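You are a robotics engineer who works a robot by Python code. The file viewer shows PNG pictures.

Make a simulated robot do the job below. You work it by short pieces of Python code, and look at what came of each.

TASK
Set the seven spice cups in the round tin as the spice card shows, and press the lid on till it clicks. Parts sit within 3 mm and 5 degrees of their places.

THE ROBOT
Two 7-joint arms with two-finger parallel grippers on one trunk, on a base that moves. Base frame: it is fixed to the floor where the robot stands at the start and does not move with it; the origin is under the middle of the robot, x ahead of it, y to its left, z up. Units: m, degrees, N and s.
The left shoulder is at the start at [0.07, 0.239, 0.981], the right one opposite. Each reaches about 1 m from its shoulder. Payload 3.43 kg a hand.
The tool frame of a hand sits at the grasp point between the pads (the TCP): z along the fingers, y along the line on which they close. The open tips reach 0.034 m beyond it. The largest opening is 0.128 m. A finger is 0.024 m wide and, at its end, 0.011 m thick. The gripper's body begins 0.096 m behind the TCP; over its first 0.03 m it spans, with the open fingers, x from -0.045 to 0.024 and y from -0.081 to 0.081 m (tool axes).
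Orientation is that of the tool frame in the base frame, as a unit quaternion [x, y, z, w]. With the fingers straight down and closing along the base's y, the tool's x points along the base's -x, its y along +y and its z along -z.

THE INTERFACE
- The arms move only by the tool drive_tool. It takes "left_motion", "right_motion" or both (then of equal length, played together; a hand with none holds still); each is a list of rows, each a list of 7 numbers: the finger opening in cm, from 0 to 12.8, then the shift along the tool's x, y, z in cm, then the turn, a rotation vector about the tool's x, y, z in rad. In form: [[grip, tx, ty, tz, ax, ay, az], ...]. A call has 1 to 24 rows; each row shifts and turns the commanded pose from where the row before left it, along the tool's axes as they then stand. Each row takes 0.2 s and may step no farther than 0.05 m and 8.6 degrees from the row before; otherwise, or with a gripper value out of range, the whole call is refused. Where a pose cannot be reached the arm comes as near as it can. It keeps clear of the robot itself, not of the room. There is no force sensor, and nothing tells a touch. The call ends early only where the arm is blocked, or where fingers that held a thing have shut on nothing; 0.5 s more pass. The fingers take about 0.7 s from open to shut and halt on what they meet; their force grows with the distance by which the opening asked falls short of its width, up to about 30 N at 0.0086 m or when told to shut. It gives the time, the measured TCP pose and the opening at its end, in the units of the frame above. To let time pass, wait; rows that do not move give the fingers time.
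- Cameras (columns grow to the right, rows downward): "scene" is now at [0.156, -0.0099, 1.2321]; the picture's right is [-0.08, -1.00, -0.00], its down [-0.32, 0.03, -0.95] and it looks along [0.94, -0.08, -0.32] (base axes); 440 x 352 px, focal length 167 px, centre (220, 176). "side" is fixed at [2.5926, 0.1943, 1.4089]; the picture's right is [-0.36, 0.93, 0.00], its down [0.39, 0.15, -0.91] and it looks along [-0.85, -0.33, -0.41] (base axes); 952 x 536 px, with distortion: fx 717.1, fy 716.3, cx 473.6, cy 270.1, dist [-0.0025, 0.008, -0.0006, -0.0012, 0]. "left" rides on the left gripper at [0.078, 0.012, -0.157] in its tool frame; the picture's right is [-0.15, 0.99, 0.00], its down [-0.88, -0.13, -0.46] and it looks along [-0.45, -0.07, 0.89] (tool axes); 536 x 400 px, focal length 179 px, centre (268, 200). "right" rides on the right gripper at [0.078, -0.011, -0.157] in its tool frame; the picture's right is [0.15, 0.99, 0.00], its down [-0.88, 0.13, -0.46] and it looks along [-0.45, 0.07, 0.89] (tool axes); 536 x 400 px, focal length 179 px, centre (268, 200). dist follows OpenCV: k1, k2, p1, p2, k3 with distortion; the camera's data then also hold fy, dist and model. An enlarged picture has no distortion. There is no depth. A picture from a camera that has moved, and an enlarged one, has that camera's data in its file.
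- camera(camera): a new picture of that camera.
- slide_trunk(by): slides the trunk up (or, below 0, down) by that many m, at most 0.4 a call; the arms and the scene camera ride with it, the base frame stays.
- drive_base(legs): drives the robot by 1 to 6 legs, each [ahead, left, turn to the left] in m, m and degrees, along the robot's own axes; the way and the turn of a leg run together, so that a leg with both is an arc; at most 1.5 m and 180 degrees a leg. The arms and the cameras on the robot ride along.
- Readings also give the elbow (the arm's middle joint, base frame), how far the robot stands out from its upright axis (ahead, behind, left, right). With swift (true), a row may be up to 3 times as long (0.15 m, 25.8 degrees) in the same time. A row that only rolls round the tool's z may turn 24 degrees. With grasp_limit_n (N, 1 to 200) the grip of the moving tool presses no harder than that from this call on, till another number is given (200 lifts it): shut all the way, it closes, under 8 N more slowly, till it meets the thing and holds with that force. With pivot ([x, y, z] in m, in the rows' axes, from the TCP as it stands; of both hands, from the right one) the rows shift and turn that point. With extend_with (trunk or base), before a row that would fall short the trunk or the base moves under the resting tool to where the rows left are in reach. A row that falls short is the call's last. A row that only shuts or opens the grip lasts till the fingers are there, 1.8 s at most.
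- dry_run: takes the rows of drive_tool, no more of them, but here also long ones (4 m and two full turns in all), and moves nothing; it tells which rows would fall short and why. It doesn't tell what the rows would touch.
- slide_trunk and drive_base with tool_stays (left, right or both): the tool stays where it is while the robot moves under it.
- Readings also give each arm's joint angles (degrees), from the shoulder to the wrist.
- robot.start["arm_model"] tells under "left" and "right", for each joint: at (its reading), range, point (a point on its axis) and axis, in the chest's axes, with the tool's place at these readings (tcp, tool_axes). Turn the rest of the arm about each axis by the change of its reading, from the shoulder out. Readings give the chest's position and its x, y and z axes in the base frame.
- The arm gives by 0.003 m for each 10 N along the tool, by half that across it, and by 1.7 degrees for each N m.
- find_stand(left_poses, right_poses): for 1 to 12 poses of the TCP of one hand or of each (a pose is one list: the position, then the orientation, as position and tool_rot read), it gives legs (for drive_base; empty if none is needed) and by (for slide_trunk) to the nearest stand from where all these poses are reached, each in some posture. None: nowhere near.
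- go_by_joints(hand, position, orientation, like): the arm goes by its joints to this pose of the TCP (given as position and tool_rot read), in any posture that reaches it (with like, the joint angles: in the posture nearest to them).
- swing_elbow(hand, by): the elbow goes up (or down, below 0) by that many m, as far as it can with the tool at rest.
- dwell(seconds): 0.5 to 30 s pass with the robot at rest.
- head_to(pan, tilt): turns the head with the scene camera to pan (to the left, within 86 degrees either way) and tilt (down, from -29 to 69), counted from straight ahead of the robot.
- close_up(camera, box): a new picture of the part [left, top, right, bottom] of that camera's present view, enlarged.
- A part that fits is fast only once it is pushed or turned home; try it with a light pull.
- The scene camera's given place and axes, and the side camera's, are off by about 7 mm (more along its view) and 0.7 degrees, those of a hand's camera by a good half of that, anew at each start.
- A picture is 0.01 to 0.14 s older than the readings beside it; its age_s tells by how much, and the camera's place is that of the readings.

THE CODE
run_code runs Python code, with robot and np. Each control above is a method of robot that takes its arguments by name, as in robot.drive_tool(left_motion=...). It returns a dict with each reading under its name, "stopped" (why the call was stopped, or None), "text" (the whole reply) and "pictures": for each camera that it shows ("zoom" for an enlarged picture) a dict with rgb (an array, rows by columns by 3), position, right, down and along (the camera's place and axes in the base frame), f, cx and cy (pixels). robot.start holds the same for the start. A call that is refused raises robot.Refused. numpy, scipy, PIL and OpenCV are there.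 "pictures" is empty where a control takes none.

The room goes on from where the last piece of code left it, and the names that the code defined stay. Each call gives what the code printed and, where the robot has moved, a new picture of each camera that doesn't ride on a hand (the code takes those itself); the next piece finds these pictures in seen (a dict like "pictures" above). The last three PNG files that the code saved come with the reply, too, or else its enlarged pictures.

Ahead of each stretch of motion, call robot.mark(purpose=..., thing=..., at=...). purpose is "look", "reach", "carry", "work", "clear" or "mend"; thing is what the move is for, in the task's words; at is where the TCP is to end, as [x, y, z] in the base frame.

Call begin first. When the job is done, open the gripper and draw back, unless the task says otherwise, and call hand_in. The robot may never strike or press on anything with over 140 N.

Request:
begin()

```text
The code runs in /workdir/runs/start0.
time_s: 0.0
left_position: [0.7341, 0.0772, 0.9713]
left_tool_rot: [-0.001, 1.0, 0.001, 0.0]
left_gripper_width: 0.128
left_joint angles: [100.1, 8.3, -66.9, 52.8, 82.9, -115.4, 45.0]
left_elbow: [0.4884, 0.2701, 1.0683]
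right_position: [0.465, -0.3821, 0.9425]
right_tool_rot: [-0.002, 1.0, 0.001, -0.001]
right_gripper_width: 0.1279
right_joint angles: [99.8, 65.2, -67.7, 117.1, -70.9, 115.2, -123.1]
right_elbow: [0.2717, -0.6155, 1.0263]
trunk travel left (down, up): [-0.461, 0.479]
robot x, y, heading: [-0.0015, -0.0012, 0.1]
stands out: [0.792, 0.299, 0.357, 0.698]
chest position: [0.0034, -0.0016, 0.9814]
chest axes: [[1.0, 0.0, -0.0043], [0.0, 1.0, 0.0015], [0.0043, -0.0015, 1.0]]
head pan, tilt: [-4.6, 18.4]
at 0 s; pictures: scene, side
```

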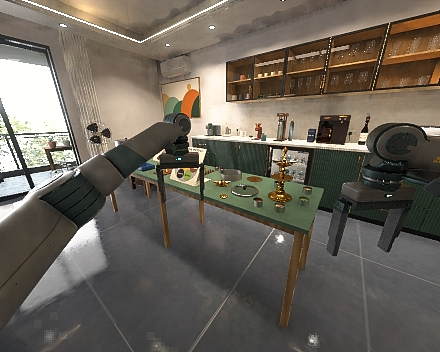

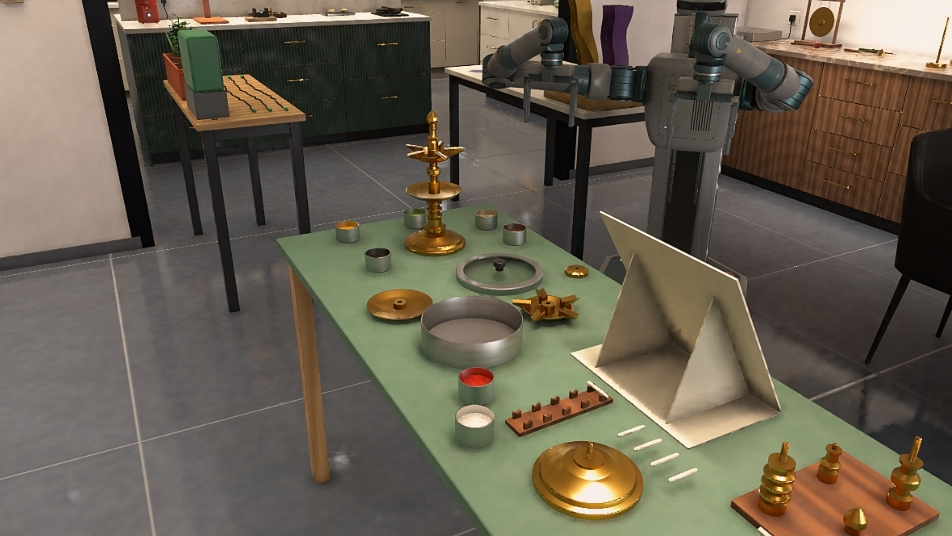

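```python
import json
from PIL import Image
print(robot.start.keys())
for k,v in robot.start.items():
    if k not in('pictures','text'): print(k,v)
for k,v in robot.start['pictures'].items():
    print(k,{a:b for a,b in v.items() if a!='rgb'})
def save(p,name,scale=1):
    im=Image.fromarray(np.asarray(p['rgb']).astype('uint8'))
    if scale!=1: im=im.resize((int(im.width*scale),int(im.height*scale)),Image.LANCZOS)
    im.save(name)
r=robot.close_up(camera='scene',box=[130,120,330,240]); z1=r['pictures']['zoom']; save(z1,'z1.png')
print({a:b for a,b in z1.items() if a!='rgb'},z1['rgb'].shape)
r=robot.close_up(camera='side',box=[310,170,610,340]); z2=r['pictures']['zoom']; save(z2,'z2.png')
r=robot.close_up(camera='side',box=[350,270,650,460]); z3=r['pictures']['zoom']; save(z3,'z3.png')
print({a:b for a,b in z3.items() if a!='rgb'},z3['rgb'].shape)
```

```text
dict_keys(['stopped', 'text', 'time_s', 'left_position', 'left_tool_rot', 'left_gripper_width', 'left_joint angles', 'left_elbow', 'right_position', 'right_tool_rot', 'right_gripper_width', 'right_joint angles', 'right_elbow', 'trunk travel left (down, up)', 'robot x, y, heading', 'stands out', 'chest position', 'chest axes', 'head pan, tilt', 'pictures', 'arm_model'])
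stopped None
time_s 0.0
left_position [0.7341, 0.0772, 0.9713]
left_tool_rot [-0.001, 1.0, 0.001, 0.0]
left_gripper_width 0.128
left_joint angles [100.1, 8.3, -66.9, 52.8, 82.9, -115.4, 45.0]
left_elbow [0.4884, 0.2701, 1.0683]
right_position [0.465, -0.3821, 0.9425]
right_tool_rot [-0.002, 1.0, 0.001, -0.001]
right_gripper_width 0.1279
right_joint angles [99.8, 65.2, -67.7, 117.1, -70.9, 115.2, -123.1]
right_elbow [0.2717, -0.6155, 1.0263]
trunk travel left (down, up) [-0.461, 0.479]
robot x, y, heading [-0.0015, -0.0012, 0.1]
stands out [0.792, 0.299, 0.357, 0.698]
chest position [0.0034, -0.0016, 0.9814]
chest axes [[1.0, 0.0, -0.0043], [0.0, 1.0, 0.0015], [0.0043, -0.0015, 1.0]]
head pan, tilt [-4.6, 18.4]
arm_model {'left': {'at': [100.06, 8.29, -66.88, 52.78, 82.86, -115.39, 44.96], 'range': [[-66.0, 170.0], [-23.0, 147.0], [-147.0, 147.0], [2.0, 144.0], [-164.0, 164.0], [-115.0, 115.0], [-172.0, 172.0]], 'point': [[0.0658, 0.1648, 0.0004], [0.0658, 0.2409, 0.0003], [0.1909, 0.2595, 0.023], [0.4849, 0.2731, 0.0895], [0.5776, 0.2262, 0.1327], [0.7233, 0.0804, 0.2322], [0.7237, 0.0803, 0.1772]], 'axis': [[0.0, -1.0, 0.0015], [-0.1789, 0.0015, 0.9839], [-0.9736, -0.1444, -0.1768], [0.2202, -0.3899, -0.8941], [-0.6368, 0.6369, -0.4345], [-0.7058, -0.7084, -0.0039], [-0.0072, 0.0017, 1.0]], 'slides': [False, False, False, False, False, False, False], 'tcp': [0.725, 0.08, -0.0038], 'tool_axes': [[-1.0, -0.0011, -0.0072], [-0.0011, 1.0, -0.0017], [0.0072, -0.0017, -1.0]]}, 'right': {'at': [99.78, 65.25, -67.73, 117.08, -70.92, 115.22, -123.07], 'range': [[-66.0, 170.0], [-23.0, 147.0], [-147.0, 147.0], [2.0, 144.0], [-164.0, 164.0], [-115.0, 115.0], [-172.0, 172.0]], 'point': [[0.0658, -0.1618, 0.0009], [0.0658, -0.238, 0.001], [0.1188, -0.3547, 0.0105], [0.2673, -0.6143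, 0.0497], [0.3434, -0.5532, 0.1057], [0.4557, -0.3794, 0.2037], [0.4561, -0.3795, 0.1487]], 'axis': [[0.0, -1.0, 0.0015], [0.174, -0.0015, -0.9847], [0.4123, -0.908, 0.0742], [-0.5, -0.1574, 0.8516], [0.4904, 0.759, 0.4282], [-0.838, 0.5456, -0.0074], [0.0074, -0.0021, -1.0]], 'slides': [False, False, False, False, False, False, False], 'tcp': [0.4574, -0.3799, -0.0323], 'tool_axes': [[-1.0, 0.0, -0.0074], [0.0, 1.0, -0.0021], [0.0074, -0.0021, -1.0]]}}
scene {'position': array([ 0.156 , -0.0099,  1.2321]), 'right': array([-0.0801, -0.9968, -0.0011]), 'down': array([-0.3186,  0.0267, -0.9475]), 'along': array([ 0.9445, -0.0756, -0.3197]), 'f': 166.6, 'cx': 220.0, 'cy': 176.0, 'age_s': 0.023}
right {'position': array([ 0.3887, -0.3945,  1.0997]), 'right': array([-1.459e-01,  9.893e-01,  6.000e-04]), 'down': array([0.8812, 0.1297, 0.4545]), 'along': array([ 0.4495,  0.0668, -0.8908]), 'f': 178.7, 'cx': 268.0, 'cy': 200.0, 'age_s': 0.025}
left {'position': array([0.6554, 0.088 , 1.1271]), 'right': array([0.1457, 0.9893, 0.0022]), 'down': array([ 0.8816, -0.1308,  0.4535]), 'along': array([ 0.449 , -0.0642, -0.8912]), 'f': 178.7, 'cx': 268.0, 'cy': 200.0, 'age_s': 0.034}
side {'position': array([2.5926, 0.1943, 1.4089]), 'right': array([-0.3585,  0.9335,  0.    ]), 'down': array([ 0.3868,  0.1485, -0.9101]), 'along': array([-0.8496, -0.3263, -0.4144]), 'f': 717.1, 'cx': 473.6, 'cy': 270.1, 'fy': 716.3, 'dist': array([-0.0025,  0.008 , -0.0006, -0.0012,  0.    ]), 'model': 'radial', 'age_s': 0.026}
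{'position': array([ 0.156 , -0.0099,  1.2321]), 'right': array([-0.0801, -0.9968, -0.0011]), 'down': array([-0.3186,  0.0267, -0.9475]), 'along': array([ 0.9445, -0.0756, -0.3197]), 'f': 366.5, 'cx': 198.0, 'cy': 167.2, 'age_s': 0.023} (352, 440, 3)
{'position': array([2.5926, 0.1943, 1.4089]), 'right': array([-0.3585,  0.9335,  0.    ]), 'down': array([ 0.3868,  0.1485, -0.9101]), 'along': array([-0.8496, -0.3263, -0.4144]), 'f': 2021.2, 'cx': 401.0, 'cy': 0.1, 'age_s': 0.026} (537, 952, 3)
at 0 s; pictures: z1.png, z2.png, z3.png
```

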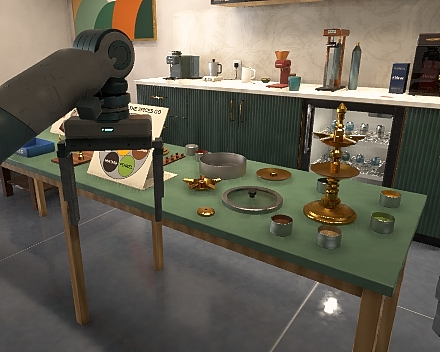

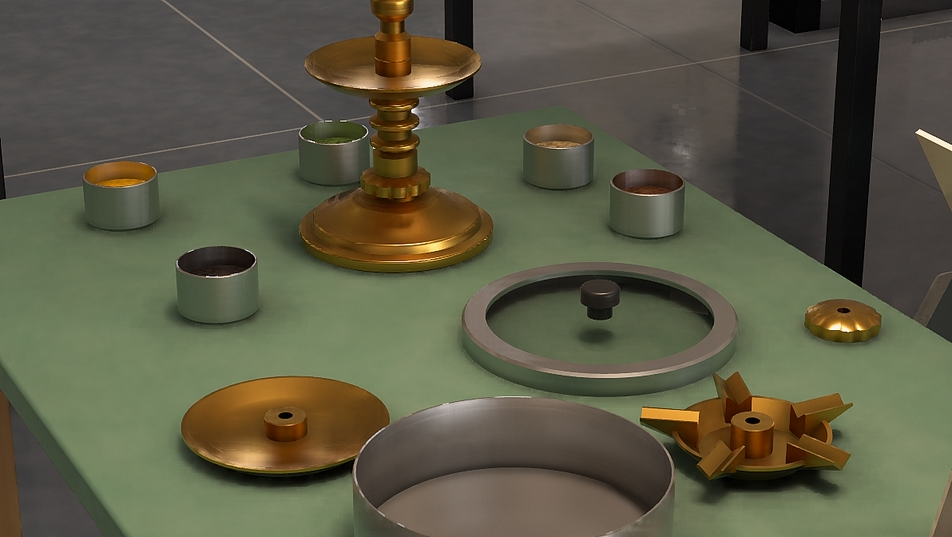

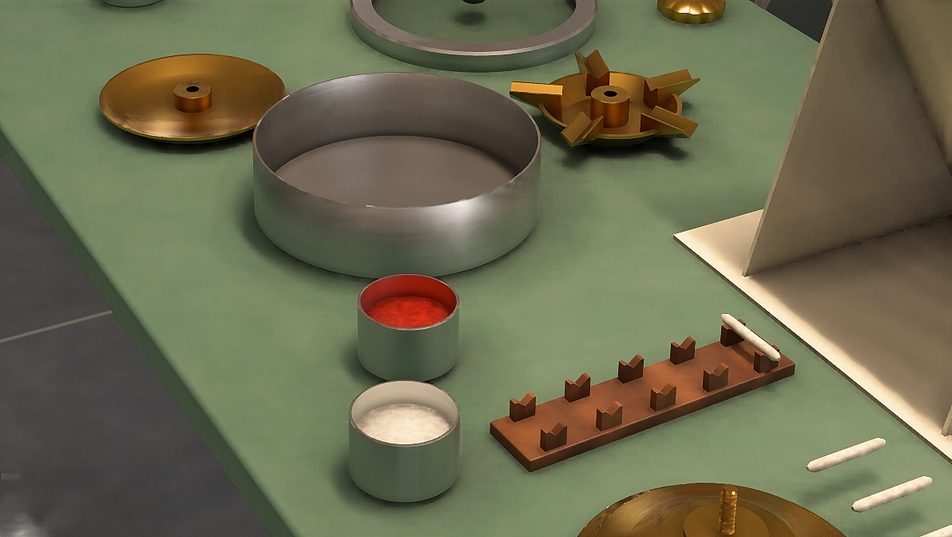

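```python
r=robot.camera(camera='left'); pl=r['pictures']['left']; save(pl,'l.png',2)
r=robot.close_up(camera='scene',box=[155,140,225,196]); z1=r['pictures']['zoom']; save(z1,'z1.png',2)
r=robot.camera(camera='right'); pr=r['pictures']['right']; save(pr,'r.png',2)
```

```text
at 0 s; pictures: l.png, z1.png, r.png
```

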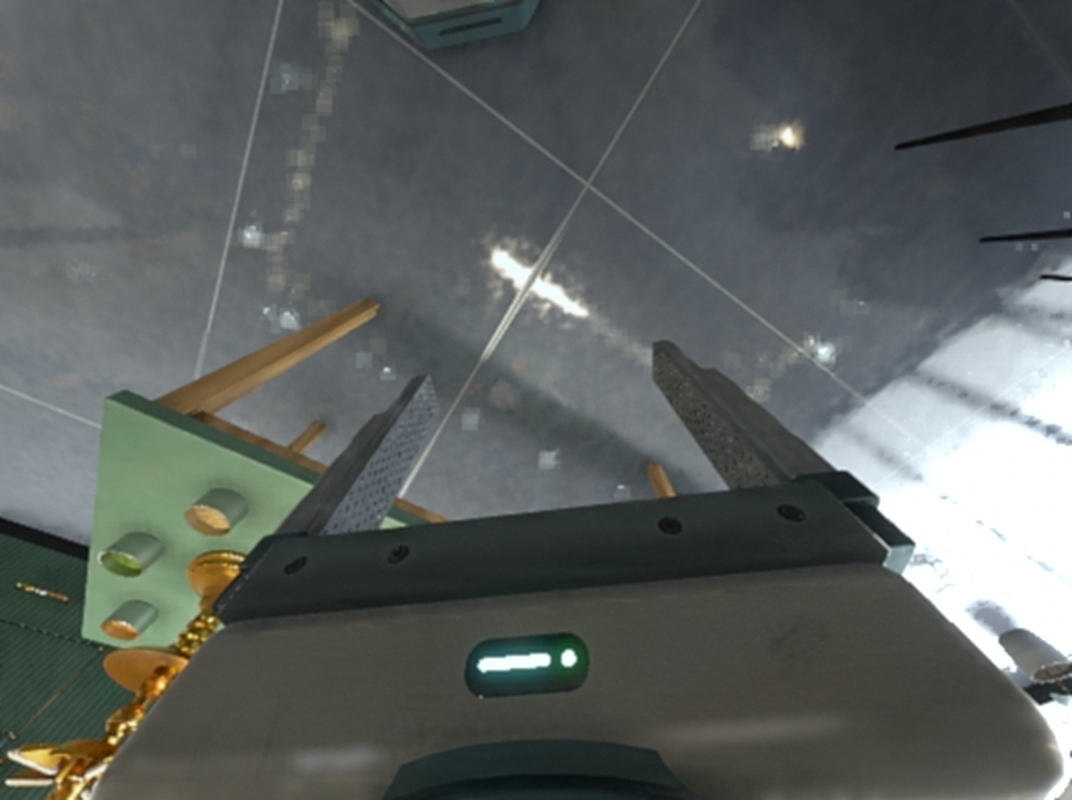

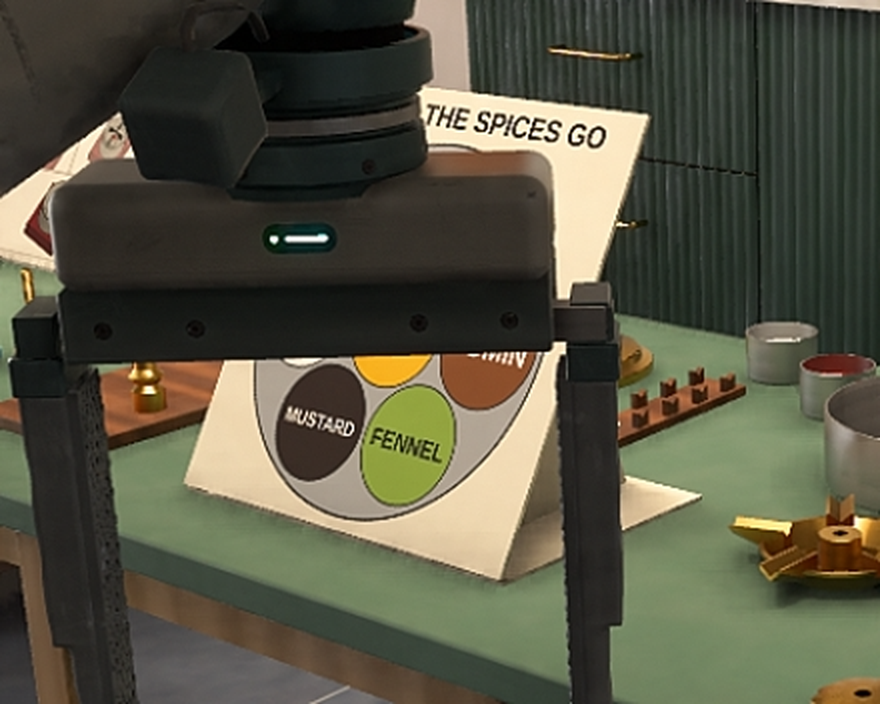

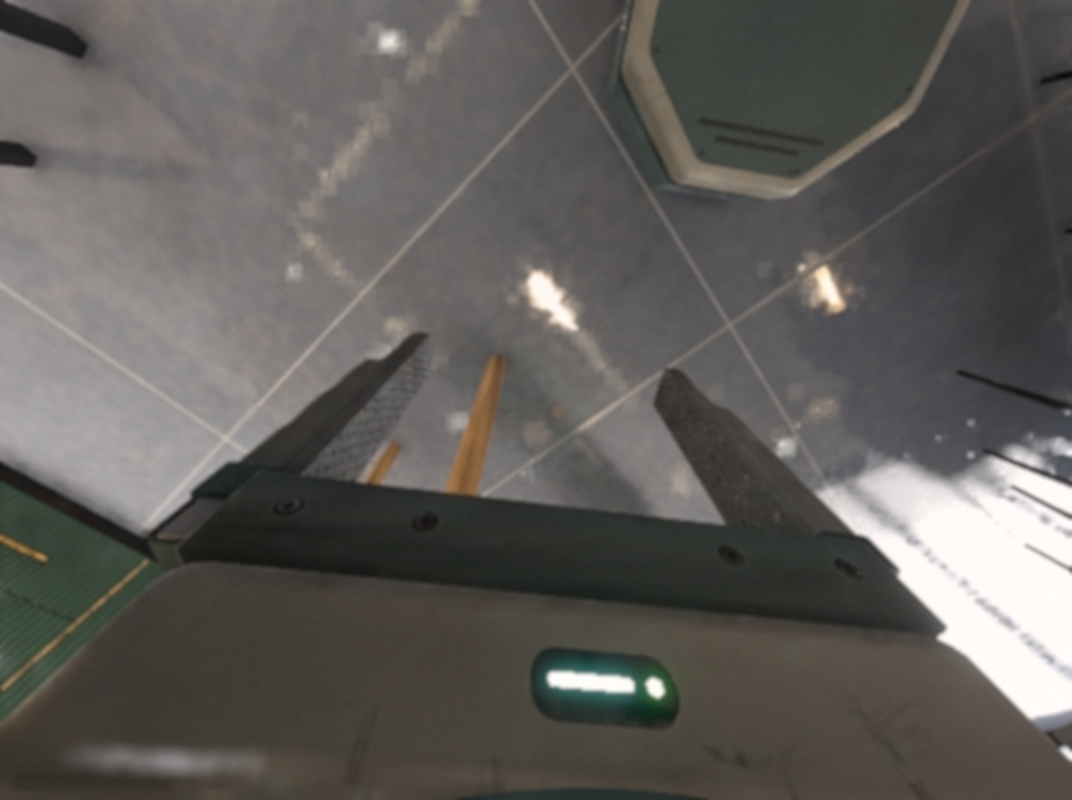

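```python
import cv2
from scipy.spatial.transform import Rotation as Rot
from scipy.optimize import least_squares
def ray(p,u,v):
    fy=p.get('fy',p['f'])
    d=np.array(p['along'])+np.array(p['right'])*(u-p['cx'])/p['f']+np.array(p['down'])*(v-p['cy'])/fy
    return np.array(p['position']),d/np.linalg.norm(d)
def onz(p,u,v,z):
    o,d=ray(p,u,v); return o+d*(z-o[2])/d[2]
def proj(p,X):
    X=np.atleast_2d(X)-np.array(p['position'])
    zz=X@np.array(p['along'])
    return np.stack([p['cx']+p['f']*(X@np.array(p['right']))/zz,p['cy']+p.get('fy',p['f'])*(X@np.array(p['down']))/zz],1)
def tri(obs):
    A=np.zeros((3,3));b=np.zeros(3);rs=[]
    for p,u,v in obs:
        o,d=ray(p,u,v);M=np.eye(3)-np.outer(d,d);A+=M;b+=M@o;rs.append((o,M))
    X=np.linalg.solve(A,b)
    return X,[float(np.linalg.norm(M@(X-o))) for o,M in rs]
def zoom(cam,box):
    return robot.close_up(camera=cam,box=[float(x) for x in box])['pictures']['zoom']
s1=zoom('scene',[245,165,325,229]); save(s1,'z1.png',2)
s2=zoom('scene',[195,155,275,219]); save(s2,'z2.png',2)
S0=robot.start['pictures']['side']; C0=robot.start['pictures']['scene']
for s in (s1,s2): print(s['f'],s['cx'],s['cy'])
```

```text
916.2 -137.5 60.5
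916.2 137.5 115.5
at 0 s; pictures: z1.png, z2.png
```

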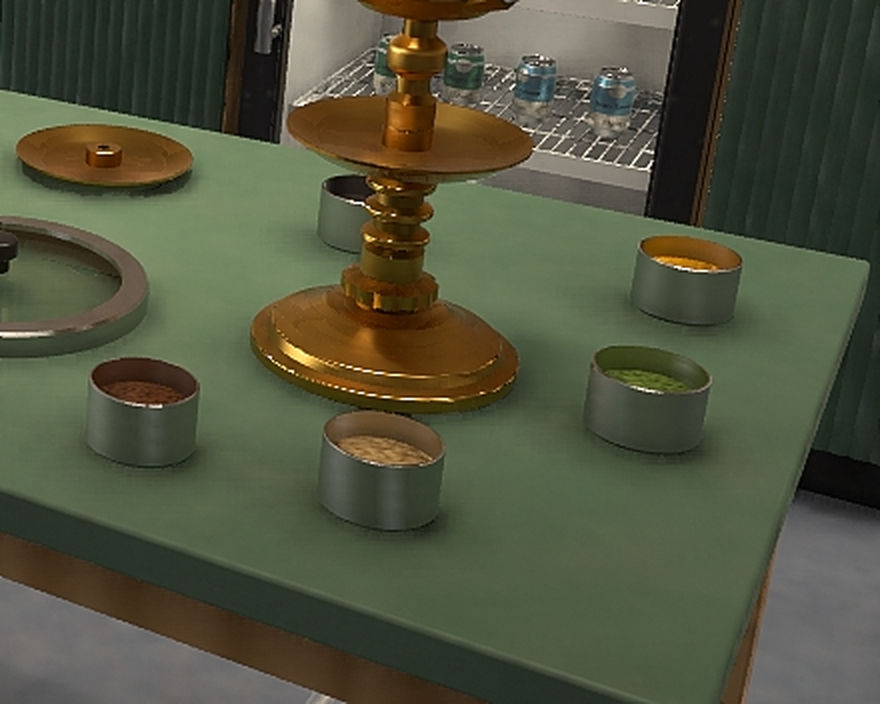

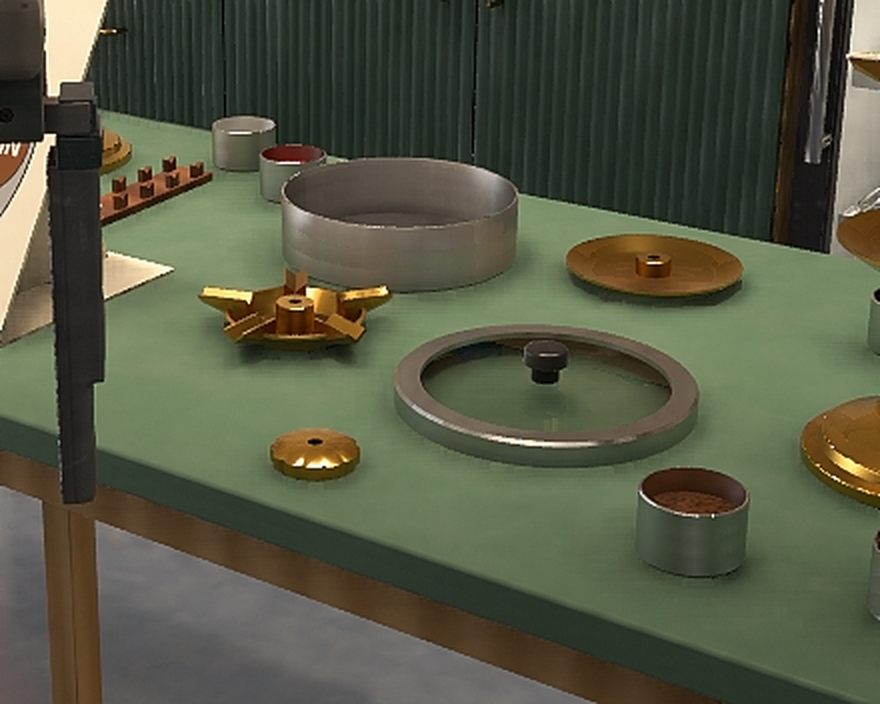

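```python
h=lambda u,v:(u/2,v/2)
pts={
'yellow':[(s1,*h(689,254)),(z2,120,174)],
'green':[(s1,*h(651,370)),(z2,334,132)],
'tan':[(s1,*h(383,438)),(z2,559,136)],
'brown':[(s1,*h(145,381)),(z2,647,182)],
'knob':[(s2,*h(546,347)),(z2,600,286)],
'bud':[(s2,*h(315,441)),(z2,843,310)],
'star':[(s2,*h(295,301)),(z2,753,420)],
'dish':[(s2,*h(653,257)),(z2,285,415)],
'tin':[(s2,*h(400,191)),(z3,396,139)],
'red':[(s2,*h(293,154)),(z3,408,301)],
'white':[(s2,*h(244,125)),(z3,404,412)],
'corner_far':[(s1,*h(868,262)),(S0,277,239)],
'corner_near':[(C0,310,231),(z2,562,106)],
'lamptop':[(C0,285.5,146),(S0,432,111)],
}
for k,o in pts.items():
    X,e=tri(o);print(k,X.round(4),np.round(e,4))
```

```text
yellow [ 1.162  -0.6912  0.7827] [0.0052 0.0052]
green [ 1.0115 -0.5786  0.7815] [0.0056 0.0056]
tan [ 0.9534 -0.4035  0.7802] [0.0051 0.0051]
brown [ 1.0279 -0.3035  0.7797] [0.0045 0.0045]
knob [ 1.2353 -0.2691  0.7811] [0.0031 0.0031]
bud [ 1.1621 -0.1129  0.756 ] [0.0018 0.0018]
star [ 1.3705 -0.12    0.7675] [0.0014 0.0014]
dish [ 1.4551 -0.4029  0.7612] [0.0029 0.0029]
tin [ 1.5333 -0.2179  0.7955] [0.0022 0.0022]
red [ 1.6901 -0.1483  0.7834] [0.0002 0.0002]
white [ 1.7889 -0.1123  0.7837] [0.0004 0.0004]
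corner_far [ 1.2222 -0.8589  0.7452] [0.0059 0.0059]
corner_near [ 0.7682 -0.4698  0.7398] [0.0078 0.0078]
lamptop [ 1.119  -0.475   1.0754] [0.009 0.009]
at 0 s; pictures: none, as the robot has not moved
```

```python
zt=zoom('side',[392,285,552,375]); save(zt,'z1.png')
zc=zoom('side',[396,362,556,452]); save(zc,'z2.png')
zl=zoom('side',[420,228,580,318]); save(zl,'z3.png')
```

```text
at 0 s; pictures: z1.png, z2.png, z3.png
```

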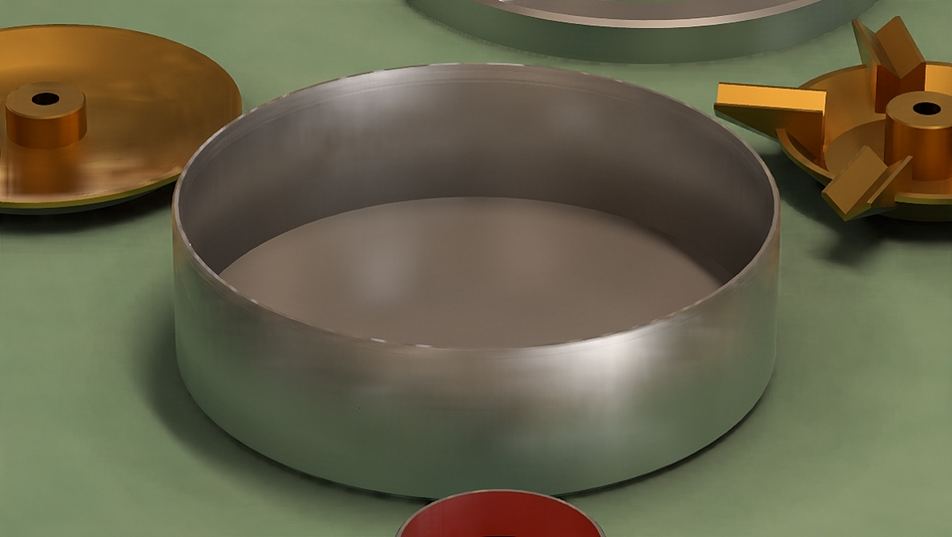

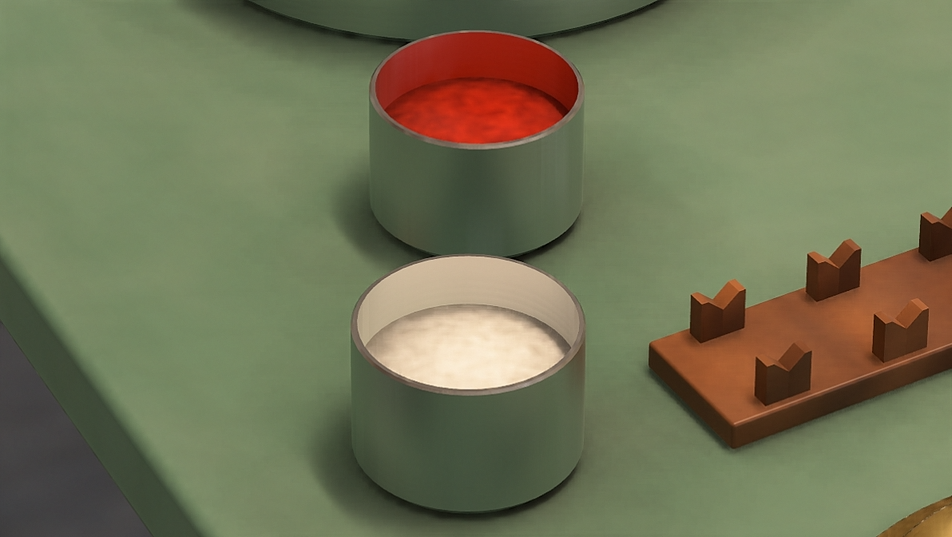

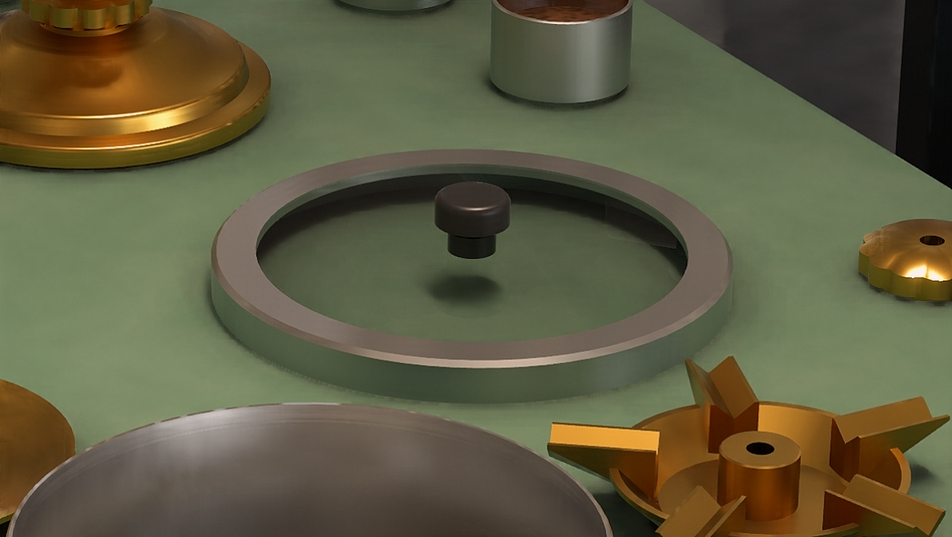

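```python
def circ(c,r,n=360):
    t=np.linspace(0,2*np.pi,n,endpoint=False)
    return np.stack([c[0]+r*np.cos(t),c[1]+r*np.sin(t),np.full(n,c[2])],1)
def fitc(p,uv,z):
    P=np.array([onz(p,u,v,z) for u,v in uv])[:,:2]
    s=least_squares(lambda a:np.linalg.norm(P-a[:2],axis=1)-a[2],[*P.mean(0),.05])
    return s.x,np.abs(s.fun).max()
def zfor(p,c,r,vpix,which='max'):
    from scipy.optimize import brentq
    f=lambda z:(getattr(np,which)(proj(p,circ([c[0],c[1],z],r))[:,1])-vpix)
    return brentq(f,.5,1.0)
a,e=fitc(zt,[(172,208),(780,204),(476,63),(476,350)],.7955);print('tin',a,e,'bottom',zfor(zt,a,a[2],501),'floor',zfor(zt,a,a[2]-.0015,196,'min'))
a,e=fitc(zc,[(351,323),(586,323),(468,254),(468,396)],.7835);print('white',a,e,'bottom',zfor(zc,a,a[2],512),'spice',zfor(zc,a,a[2]-.0015,304,'min'))
a,e=fitc(zc,[(357,323),(580,323),(468,257),(468,390)],.7835);print('white in',a,e)
a,e=fitc(zc,[(370,89),(585,89),(477,30),(477,149)],.7835);print('red',a,e,'bottom',zfor(zc,a,a[2],259))
a,e=fitc(zl,[(211,262),(734,262),(472,152),(472,368)],.758);print('lid',a,e,'bottom',zfor(zl,a,a[2],403))
for v in (196,232,252): 
    print(v,zfor(zl,a,0,v))
print('knob d',75/zl['f']*np.dot(np.array([*a[:2],.78])-zl['position'],zl['along']),48/zl['f']*np.dot(np.array([*a[:2],.78])-zl['position'],zl['along']))
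ZT=.742
print([onz(S0,u,v,ZT).round(3) for u,v in [(277,239),(487,535),(497,207),(952,487),(780,381)]])
print('black',onz(z2,217,263,.782))
print('card base',[onz(S0,u,v,ZT).round(3) for u,v in [(571,353),(688,448),(780,412)]])
```

```text
tin [ 1.53095314 -0.21640616  0.09133377] 0.0004476167787606511 bottom 0.7457437444101369 floor 0.7476801655124289
white [ 1.78890248 -0.11249824  0.02879811] 8.839455753851047e-05 bottom 0.7492602549031885 spice 0.76956915379518
white in [ 1.78841616 -0.11268421  0.02716476] 8.396159364052261e-05
red [ 1.69049507 -0.14755002  0.02874067] 8.83757159218096e-05 bottom 0.7490595630668092
lid [ 1.24052037 -0.26458636  0.09570427] 0.00031284838813672167 bottom 0.7447056539118686
196 0.7814182950369374
232 0.7669954218841915
252 0.758934812027857
knob d 0.027411872032945966 0.01754359810108542
[array([ 1.226, -0.853,  0.742]), array([ 1.959, -0.031,  0.742]), array([ 0.806, -0.422,  0.742]), array([1.653, 0.524, 0.742]), array([1.46 , 0.309, 0.742])]
black [ 1.29965048 -0.53007214  0.782     ]
card base [array([ 1.497, -0.04 ,  0.742]), array([1.696, 0.184, 0.742]), array([1.554, 0.309, 0.742])]
at 0 s; pictures: none, as the robot has not moved
```

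```python
print('card top',tri([(z1,325,57),(S0,600,211)]))
print('card foot',onz(z1,251,290,.746),onz(z1,92,243,.746),onz(z1,350,248,.746))
print('legs',onz(C0,283,326,0),onz(C0,167,247,0),onz(C0,202,223,0),onz(S0,320,481,0))
print('base front',tri([(pr,396,98),(pl,262,9)]),onz(pr,370,97,.3),onz(pr,370,97,.2))
TH=np.radians(-41.5); U=np.array([np.cos(TH),np.sin(TH),0]); V=np.array([-np.sin(TH),np.cos(TH),0]); O=np.array([.772,-.462,0])
def tf(X): X=np.array(X)-O; return np.array([X@U,X@V,X[2]])
def ft(u,v,z=0): return O+u*U+v*V+np.array([0,0,z])
P0={k:tri(o)[0] for k,o in pts.items()}; P0['black']=onz(z2,217,263,.782); P0['cardtop']=tri([(z1,325,57),(S0,600,211)])[0]
for k,X in P0.items(): print(k,tf(X).round(3))
print(tf(onz(S0,737,277,P0['cardtop'][2])),tf(onz(C0,283,326,0)),tf(onz(C0,167,247,0)),tf([0,0,0]))
r=robot.dry_run(right_motion=[[12.8,-10,0,10,0,0,0]]);print(r['text']);print({k:v for k,v in r.items() if k not in('text',)})
save(zoom('side',[460,0,860,320]),'z1.png')
```

```text
card top (array([ 1.4852809 , -0.01000301,  1.01129563]), [0.000359285053747033, 0.00035928505374694807])
card foot [1.36382107 0.08811715 0.746     ] [1.55645982 0.31886265 0.746     ] [ 1.5062081  -0.03749742  0.746     ]
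legs [ 0.8148474  -0.45991153  0.        ] [1.57732021 0.42097157 0.        ] [1.96835215 0.07329884 0.        ] [ 1.23208766 -0.80199952  0.        ]
base front (array([0.29580942, 0.12672774, 0.21812217]), [0.030511275278060742, 0.030511275278060787]) [ 0.29037828 -0.00817314  0.3       ] [0.27808345 0.04013584 0.2       ]
yellow [0.444 0.087 0.783]
green [0.257 0.071 0.781]
tan [0.097 0.164 0.78 ]
brown [0.087 0.288 0.78 ]
knob [0.219 0.451 0.781]
bud [0.061 0.52  0.756]
star [0.222 0.653 0.768]
dish [0.472 0.497 0.761]
tin [0.408 0.687 0.795]
red [0.48  0.843 0.783]
white [0.53  0.936 0.784]
corner_far [0.6   0.001 0.745]
corner_near [ 0.002 -0.008  0.74 ]
lamptop [0.269 0.22  1.075]
black [0.44  0.299 0.782]
cardtop [0.235 0.811 1.011]
[0.22953526 1.10196537 1.01129563] [0.03070695 0.02995572 0.        ] [0.01807452 1.19492792 0.        ] [-0.88432428 -0.16552513  0.        ]
every row is in reach
{'stopped': None, 'every row is in reach': '', 'pictures': {}}
at 0 s; pictures: scene, side, z1.png
```

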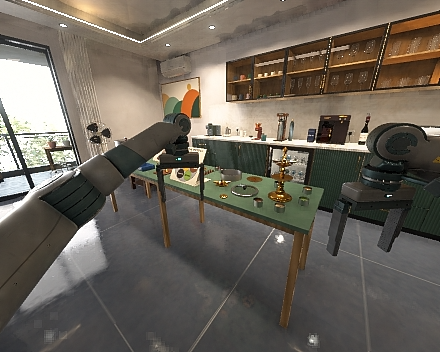

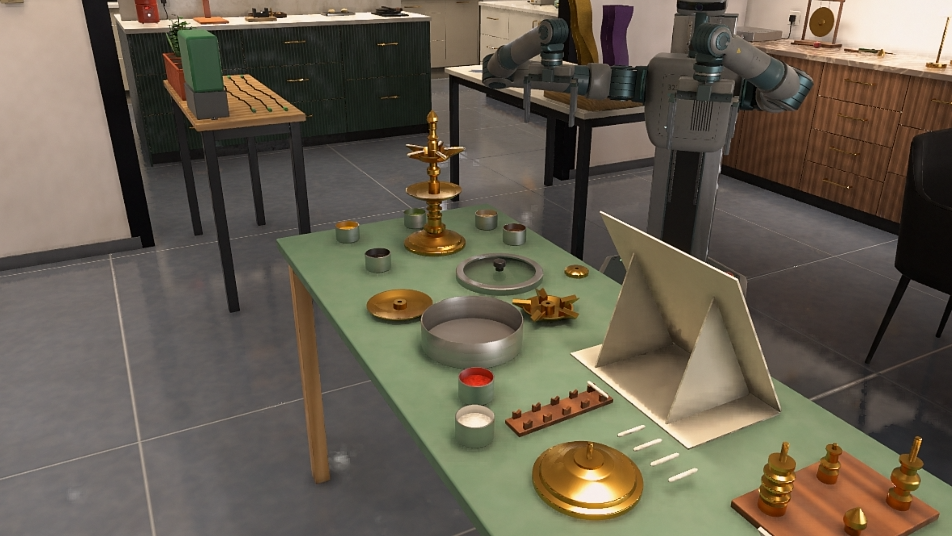

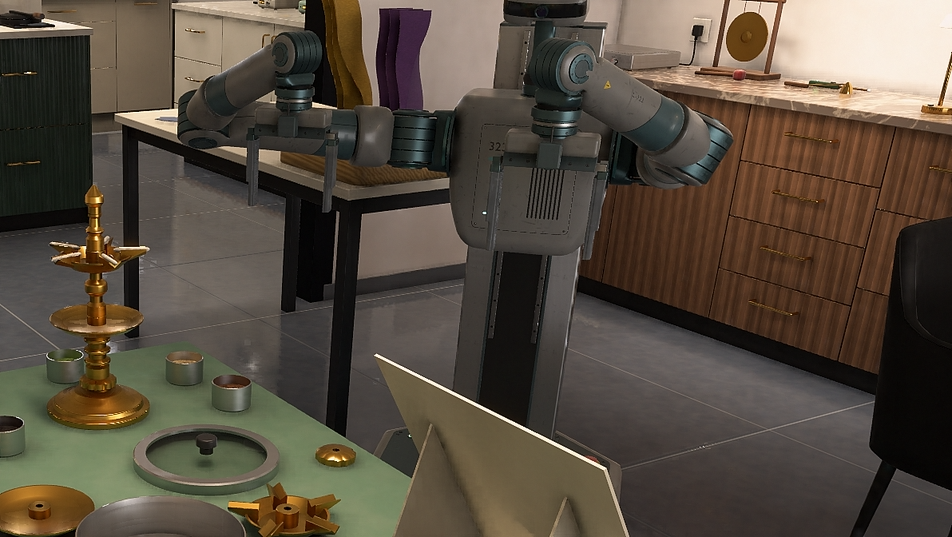

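```python
print('chair legs',[onz(S0,u,v,0).round(2) for u,v in [(868,362),(940,335)]],[onz(pl,u/2,v/2,0).round(2) for u,v in [(897,147),(981,240),(1042,277)]], 'stand',ft(-.2,.62))
AM=robot.start['arm_model']
def fk(hand,q):
    m=AM[hand];R=np.eye(3);t=np.zeros(3);P=[]
    for i in range(7):
        p=np.array(m['point'][i]);a=np.array(m['axis'][i]);a=a/np.linalg.norm(a)
        P.append(R@p+t)
        Ri=Rot.from_rotvec(a*np.radians(q[i]-m['at'][i])).as_matrix()
        t=t+R@(p-Ri@p);R=R@Ri
    return R@np.array(m['tcp'])+t,R@np.array(m['tool_axes']).T,np.array(P)
def down(yaw): # yaw in deg about z, 0 = start orientation
    return Rot.from_euler('z',yaw,degrees=True).as_matrix()@np.diag([-1.,1,-1])
def ik(hand,p,R,q0,ez=None,w=0.0):
    rg=np.array(AM[hand]['range'])
    def f(q):
        t,Rr,P=fk(hand,q)
        e=[*(t-p)*10,*Rot.from_matrix(Rr@R.T).as_rotvec()*3]
        if ez is not None: e.append((P[3][2]-ez)*w)
        return np.r_[e,(q-q0)*1e-5]
    s=least_squares(f,np.clip(q0,rg[:,0]+.5,rg[:,1]-.5),bounds=(rg[:,0],rg[:,1]))
    t,Rr,P=fk(hand,s.x)
    return s.x,np.linalg.norm(t-p),P
def segd(a,b,pts):
    d=b-a;s=np.clip((pts-a)@d/(d@d),0,1);return np.linalg.norm(pts-(a+s[:,None]*d),axis=1).min()
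lamp=np.r_[[[.269,.22,z] for z in np.arange(.75,1.085,.01)],circ([.269,.22,1.0],.075,24),circ([.269,.22,.9],.07,24),circ([.269,.22,.76],.075,24)]
card=np.array([[.08+s*.155,v,.746+s*.265] for s in np.linspace(0,1,12) for v in np.linspace(.805,1.105,16)])
def clear(P,org):
    P=P+org
    return [round(min(segd(P[1],P[3],o)-.06,segd(P[3],P[5],o)-.05),3) for o in (lamp,card)]
def study(u0,v0,zc,yaw=0):
    org=np.array([u0,v0,zc])
    T={k:tf(P0[k]) for k in P0}
    for hand,names in(('right',['yellow','green','tan','brown','black','knob','tin','tinfar']),('left',['red','white','tin','tinfar'])):
        for n in names:
            p=(T['tin']+[.06,0,0] if n=='tinfar' else T[n]).copy();p[2]=.805
            out=[]
            for ez in(-.25,-.1,0.05):
                q,e,P=ik(hand,p-org,down(yaw),np.array(AM[hand]['at']),ez,.1)
                out.append(f"   e{e:.3f} elb{(P[3]+org).round(2)} clr{clear(P,org)} q{q.round(0)}")
            print(hand,n);print('\n'.join(out))
study(-.19,.62,1.28)
```

```text
chair legs [array([-0.05,  0.74,  0.  ]), array([-0.38,  1.03,  0.  ])] [array([0.63, 1.05, 0.  ]), array([0.9 , 1.35, 0.  ]), array([1.04, 1.58, 0.  ])] stand [1.03303329 0.13487656 0.        ]
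right yellow
   e0.000 elb[0.11 0.07 1.1 ] clr[np.float64(0.047), np.float64(0.557)] q[  49.   50.  -54.   64. -113.   82. -172.]
   e0.000 elb[0.14 0.06 1.18] clr[np.float64(0.072), np.float64(0.557)] q[  69.   54.  -94.   64.  -92.   66. -168.]
   e0.000 elb[0.18 0.08 1.25] clr[np.float64(0.086), np.float64(0.557)] q[  89.   48. -135.   64.  -67.   49. -172.]
right green
   e0.000 elb[-0.08  0.04  1.03] clr[np.float64(0.035), np.float64(0.557)] q[   3.   54.   -4.  100. -125.   95. -169.]
   e0.000 elb[-0.04 -0.03  1.18] clr[np.float64(0.035), np.float64(0.557)] q[  34.   76.  -61.  100. -107.   67. -156.]
   e0.000 elb[ 0.04 -0.01  1.29] clr[np.float64(0.035), np.float64(0.557)] q[ 101.   70. -147.  100.  -95.   44. -150.]
right tan
   e0.000 elb[-0.22  0.05  1.03] clr[np.float64(0.064), np.float64(0.557)] q[ -28.   51.   10.  130. -131.   95. -155.]
   e0.000 elb[-0.14 -0.04  1.18] clr[np.float64(0.064), np.float64(0.557)] q[ -26.   78.  -13.  130. -126.   69. -135.]
   e0.000 elb[-0.06 -0.04  1.26] clr[np.float64(0.064), np.float64(0.557)] q[  96.   84. -147.  130. -128.   53. -121.]
right brown
   e0.000 elb[-0.14  0.03  1.03] clr[np.float64(0.077), np.float64(0.486)] q[  -9.   56.  -25.  140. -137.   96. -127.]
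   e0.000 elb[ 0.01 -0.01  1.18] clr[np.float64(0.077), np.float64(0.486)] q[  57.   71. -109.  140. -138.   70.  -99.]
   e0.000 elb[0.1  0.02 1.24] clr[np.float64(0.076), np.float64(0.486)] q[  87.   61. -147.  140. -143.   58.  -83.]
right black
   e0.000 elb[0.14 0.15 1.03] clr[np.float64(-0.043), np.float64(0.497)] q[  42.   36.  -46.   83. -128.   95. -150.]
   e0.000 elb[0.19 0.11 1.18] clr[np.float64(0.007), np.float64(0.497)] q[  73.   43. -101.   83. -100.   67. -137.]
   e0.000 elb[0.26 0.18 1.3 ] clr[np.float64(0.064), np.float64(0.497)] q[  96.   30. -147.   83.  -71.   38. -139.]
right knob
   e0.000 elb[0.12 0.13 1.03] clr[np.float64(0.005), np.float64(0.305)] q[  42.   40.  -74.  124. -128.   95. -103.]
   e0.000 elb[0.22 0.14 1.18] clr[np.float64(0.028), np.float64(0.305)] q[  76.   38. -117.  124. -121.   69.  -85.]
   e0.000 elb[0.28 0.24 1.3 ] clr[np.float64(0.1), np.float64(0.305)] q[  96.   21. -147.  124. -123.   43.  -66.]
right tin
   e0.000 elb[0.22 0.4  1.03] clr[np.float64(0.058), np.float64(0.162)] q[  52.    1.  -67.   72. -132.   96. -119.]
   e0.000 elb[0.29 0.4  1.18] clr[np.float64(0.148), np.float64(0.162)] q[  78.    1. -111.   72.  -96.   66. -106.]
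   e0.000 elb[0.29 0.49 1.29] clr[np.float64(0.273), np.float64(0.162)] q[  95.  -13. -147.   72.  -57.   39. -114.]
right tinfar
   e0.000 elb[0.22 0.46 1.03] clr[np.float64(0.117), np.float64(0.195)] q[  51.   -8.  -50.   56. -147.   96. -135.]
   e0.000 elb[0.29 0.44 1.18] clr[np.float64(0.169), np.float64(0.212)] q[  78.   -3. -112.   56.  -88.   65. -119.]
   e0.000 elb[0.29 0.5  1.26] clr[np.float64(0.26), np.float64(0.21)] q[  90.  -14. -147.   56.  -48.   46. -128.]
left red
   e0.000 elb[0.19 1.02 1.03] clr[np.float64(0.535), np.float64(-0.029)] q[ 48.  25. -51.  75.  49. -95.  35.]
   e0.000 elb[0.25 1.05 1.18] clr[np.float64(0.535), np.float64(0.102)] q[  76.   30. -105.   75.   83.  -66.   48.]
   e0.000 elb[0.29 0.97 1.29] clr[np.float64(0.535), np.float64(0.163)] q[  95.   17. -147.   75.  118.  -40.   42.]
left white
   e0.000 elb[0.2  1.   1.03] clr[np.float64(0.628), np.float64(-0.029)] q[ 48.  21. -32.  59.  37. -96.  14.]
   e0.000 elb[0.25 1.06 1.18] clr[np.float64(0.638), np.float64(0.106)] q[  76.   31. -104.   59.   91.  -66.   29.]
   e0.000 elb[0.28 1.   1.26] clr[np.float64(0.638), np.float64(0.169)] q[  91.   21. -147.   59.  129.  -46.   20.]
left tin
   e0.000 elb[0.21 0.96 1.03] clr[np.float64(0.365), np.float64(-0.029)] q[ 51.  18. -67.  86.  53. -95.  59.]
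   e0.000 elb[0.28 0.97 1.18] clr[np.float64(0.365), np.float64(0.098)] q[  77.   19. -109.   86.   79.  -67.   71.]
   e0.000 elb[0.3  0.87 1.31] clr[np.float64(0.365), np.float64(0.141)] q[  97.    3. -147.   86.  110.  -35.   68.]
left tinfar
   e0.000 elb[0.22 0.92 1.03] clr[np.float64(0.386), np.float64(-0.035)] q[ 52.  11. -58.  71.  47. -96.  47.]
   e0.000 elb[0.29 0.94 1.18] clr[np.float64(0.386), np.float64(0.116)] q[  77.   14. -108.   71.   85.  -66.   60.]
   e0.000 elb[0.31 0.85 1.29] clr[np.float64(0.386), np.float64(0.167)] q[  94.    1. -147.   71.  122.  -40.   52.]
at 0 s; pictures: none, as the robot has not moved
```

```python
robot.mark(purpose='reach',thing='spice cups on the table',at=[0.465,-0.382,1.27])
st=robot.slide_trunk(by=0.33);print(st['text'])
C=robot.camera(camera='scene')['pictures']['scene']
c=proj(C,ft(.16,.955,.88))[0];print(c)
cz=zoom('scene',[c[0]-36,c[1]-29,c[0]+36,c[1]+29]);save(cz,'z1.png',2.5)
```

```text
time_s: 4.5
left_position: [0.7352, 0.0764, 1.2997]
left_tool_rot: [-0.001, 1.0, 0.001, 0.0]
left_gripper_width: 0.128
left_joint angles: [100.0, 8.4, -67.0, 53.0, 83.0, -115.4, 45.2]
left_elbow: [0.4923, 0.2721, 1.3941]
right_position: [0.466, -0.3834, 1.2721]
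right_tool_rot: [-0.002, 1.0, 0.001, -0.001]
right_gripper_width: 0.1279
right_joint angles: [99.9, 65.4, -68.0, 117.2, -70.9, 115.0, -123.1]
right_elbow: [0.2698, -0.6167, 1.3581]
trunk travel left (down, up): [-0.791, 0.149]
robot x, y, heading: [-0.0015, -0.0012, 0.1]
stands out: [0.793, 0.299, 0.357, 0.699]
chest position: [0.0064, -0.0018, 1.3111]
chest axes: [[1.0, 0.0, -0.0044], [0.0, 1.0, 0.0016], [0.0044, -0.0016, 1.0]]
head pan, tilt: [-4.6, 18.4]
[190.40387009 199.93531723]
at 5 s; pictures: scene, side, z1.png
```

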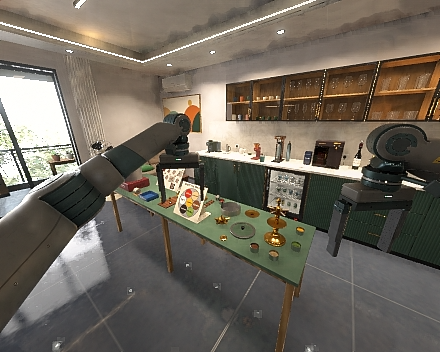

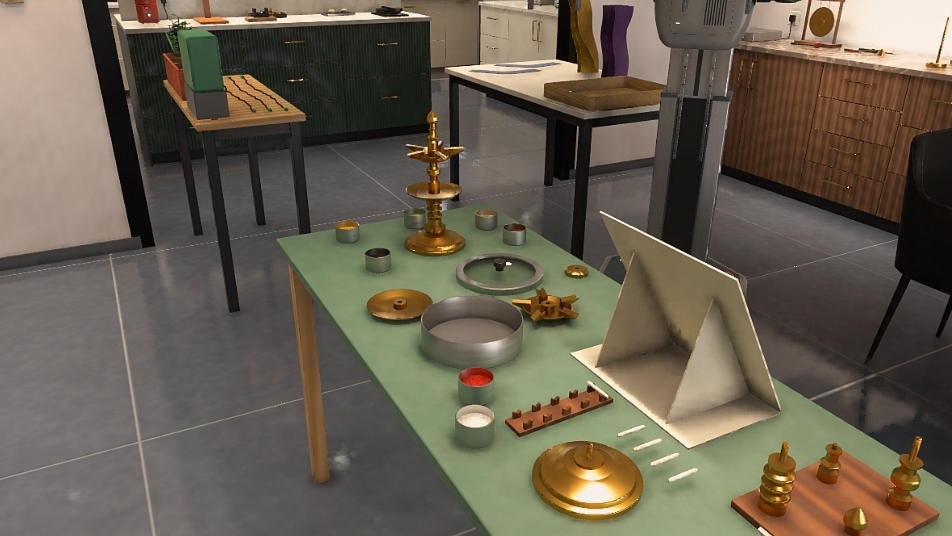

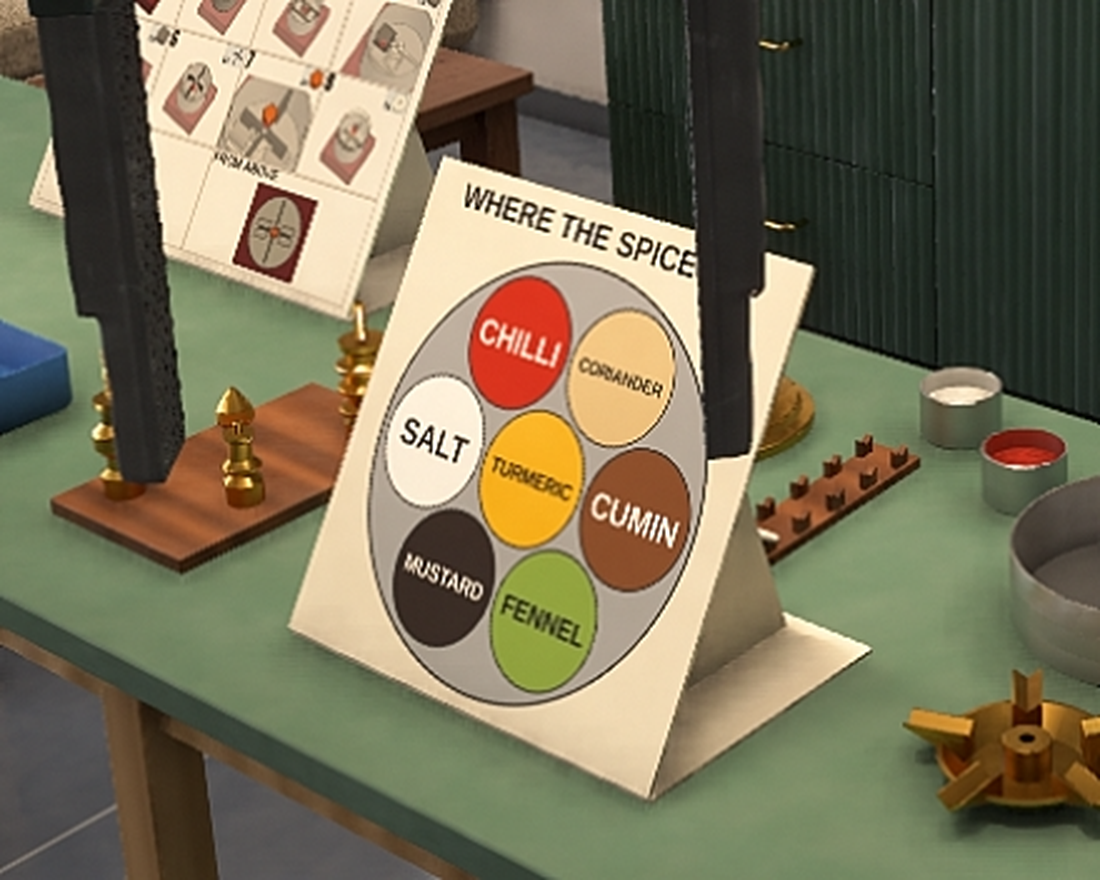

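```python
H=cv2.getPerspectiveTransform(np.float32([[443,157],[813,265],[648,797],[290,626]]),np.float32([[-.15,.155],[.15,.155],[.15,-.155],[-.15,-.155]]))
cc={'yellow':(531,479),'brown':(635,519),'tan':(621,377),'red':(520,343),'white':(435,440),'black':(443,577),'green':(543,621)}
q={k:cv2.perspectiveTransform(np.float32([[v]]),H)[0,0] for k,v in cc.items()}
for k in q: d=q[k]-q['yellow'];print(k,np.hypot(*d).round(4),np.degrees(np.arctan2(d[1],d[0])).round(1))
print('card foot',tf(onz(cz,648/2.5,797/2.5,.748)),tf(onz(cz,290/2.5,626/2.5,.748)))
goal=ft(-.19,.62);x,y,hd=st['robot x, y, heading'];th=np.radians(-41.5-hd)
d=Rot.from_euler('z',-np.radians(hd)-th/2).apply(goal-[x,y,0])*(th/2)/np.sin(th/2);print(goal,d)
robot.mark(purpose='reach',thing='spice cups on the table',at=ft(.275,.238,1.27).tolist())
st=robot.drive_base(legs=[[float(d[0]),float(d[1]),float(np.degrees(th))]]);print(st['text'])
print(tf([*st['robot x, y, heading'][:2],0]))
```

```text
yellow 0.0 0.0
brown 0.0831 0.2
tan 0.0857 60.8
red 0.0847 118.8
white 0.0825 179.4
black 0.0852 -119.8
green 0.0849 -60.9
card foot [0.07109741 0.79558095 0.748     ] [0.06772745 1.0970802  0.748     ]
[1.04052284 0.12825036 0.        ] [0.94972013 0.50034018 0.        ]
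time_s: 10.9
left_position: [1.6233, -0.3187, 1.3018]
left_tool_rot: [0.358, 0.934, 0.002, 0.0]
left_gripper_width: 0.128
left_joint angles: [100.1, 8.4, -66.9, 53.2, 83.1, -115.5, 45.3]
left_elbow: [1.5749, -0.0088, 1.3997]
right_position: [1.1165, -0.4799, 1.272]
right_tool_rot: [0.359, 0.933, 0.001, 0.0]
right_gripper_width: 0.1279
right_joint angles: [100.0, 65.5, -67.9, 117.3, -70.7, 115.1, -123.0]
right_elbow: [0.8142, -0.5233, 1.3572]
trunk travel left (down, up): [-0.792, 0.148]
robot x, y, heading: [1.0271, 0.1138, -42.1]
stands out: [0.791, 0.299, 0.357, 0.7]
chest position: [1.029, 0.1111, 1.3107]
chest axes: [[0.7424, -0.6699, -0.0035], [0.6699, 0.7424, 0.0019], [0.0014, -0.0037, 1.0]]
head pan, tilt: [-4.6, 18.4]
cut short: leg 1
[-0.19047802  0.60028308  0.        ]
at 11 s; pictures: scene, side
```

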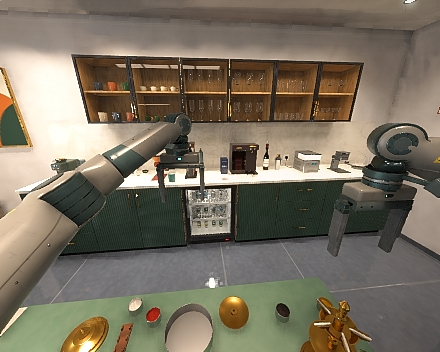

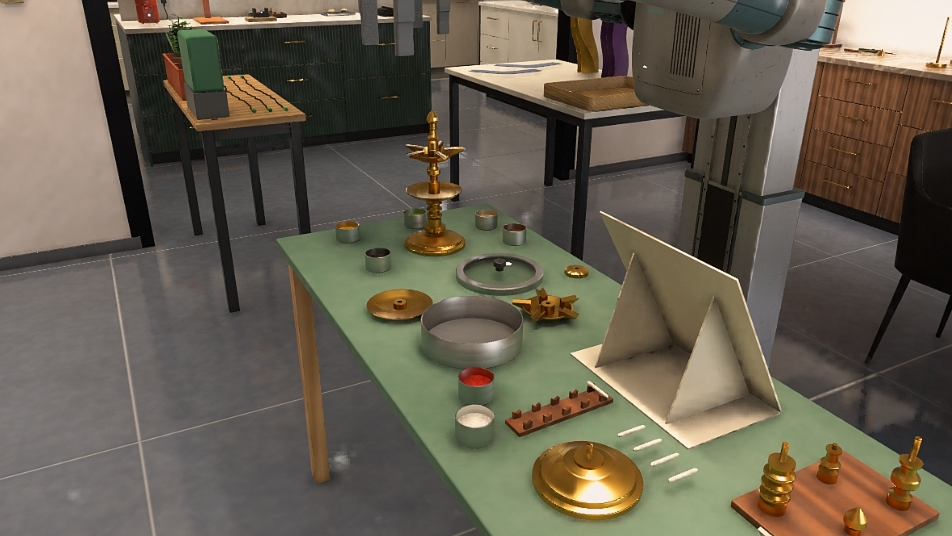

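```python
print(st['stopped'])
robot.mark(purpose='look',thing='spice cups and round tin',at=st['right_position'])
st=robot.head_to(pan=-12,tilt=60);print(st['text'])
pl=robot.camera(camera='left')['pictures']['left'];save(pl,'l.png',2)
pr=robot.camera(camera='right')['pictures']['right'];save(pr,'r.png',2)
C=robot.camera(camera='scene')['pictures']['scene'];save(C,'s.png',2.5)
zt2=zoom('side',[392,285,552,375])
g=lambda p:cv2.cvtColor(p['rgb'],cv2.COLOR_RGB2GRAY).astype(np.float32)
print(cv2.phaseCorrelate(g(zt),g(zt2)))
```

```text
None
time_s: 12.4
left_position: [1.6246, -0.3194, 1.302]
left_tool_rot: [0.358, 0.934, 0.001, 0.0]
left_gripper_width: 0.128
left_joint angles: [100.0, 8.4, -67.0, 53.1, 83.0, -115.5, 45.2]
left_elbow: [1.5749, -0.0088, 1.3997]
right_position: [1.1181, -0.481, 1.2731]
right_tool_rot: [0.358, 0.934, 0.001, -0.001]
right_gripper_width: 0.1279
right_joint angles: [99.9, 65.4, -67.9, 117.2, -70.8, 115.1, -123.0]
right_elbow: [0.8161, -0.5268, 1.359]
trunk travel left (down, up): [-0.792, 0.148]
robot x, y, heading: [1.0271, 0.1138, -42.1]
stands out: [0.792, 0.299, 0.357, 0.699]
chest position: [1.0316, 0.1113, 1.3105]
chest axes: [[0.7425, -0.6698, -0.0043], [0.6698, 0.7425, 0.0015], [0.0022, -0.004, 1.0]]
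head pan, tilt: [-12.1, 59.9]
((0.016123817940126628, 0.031452331093134944), 0.9217625231801728)
at 12 s; pictures: scene, side, l.png, r.png, s.png
```

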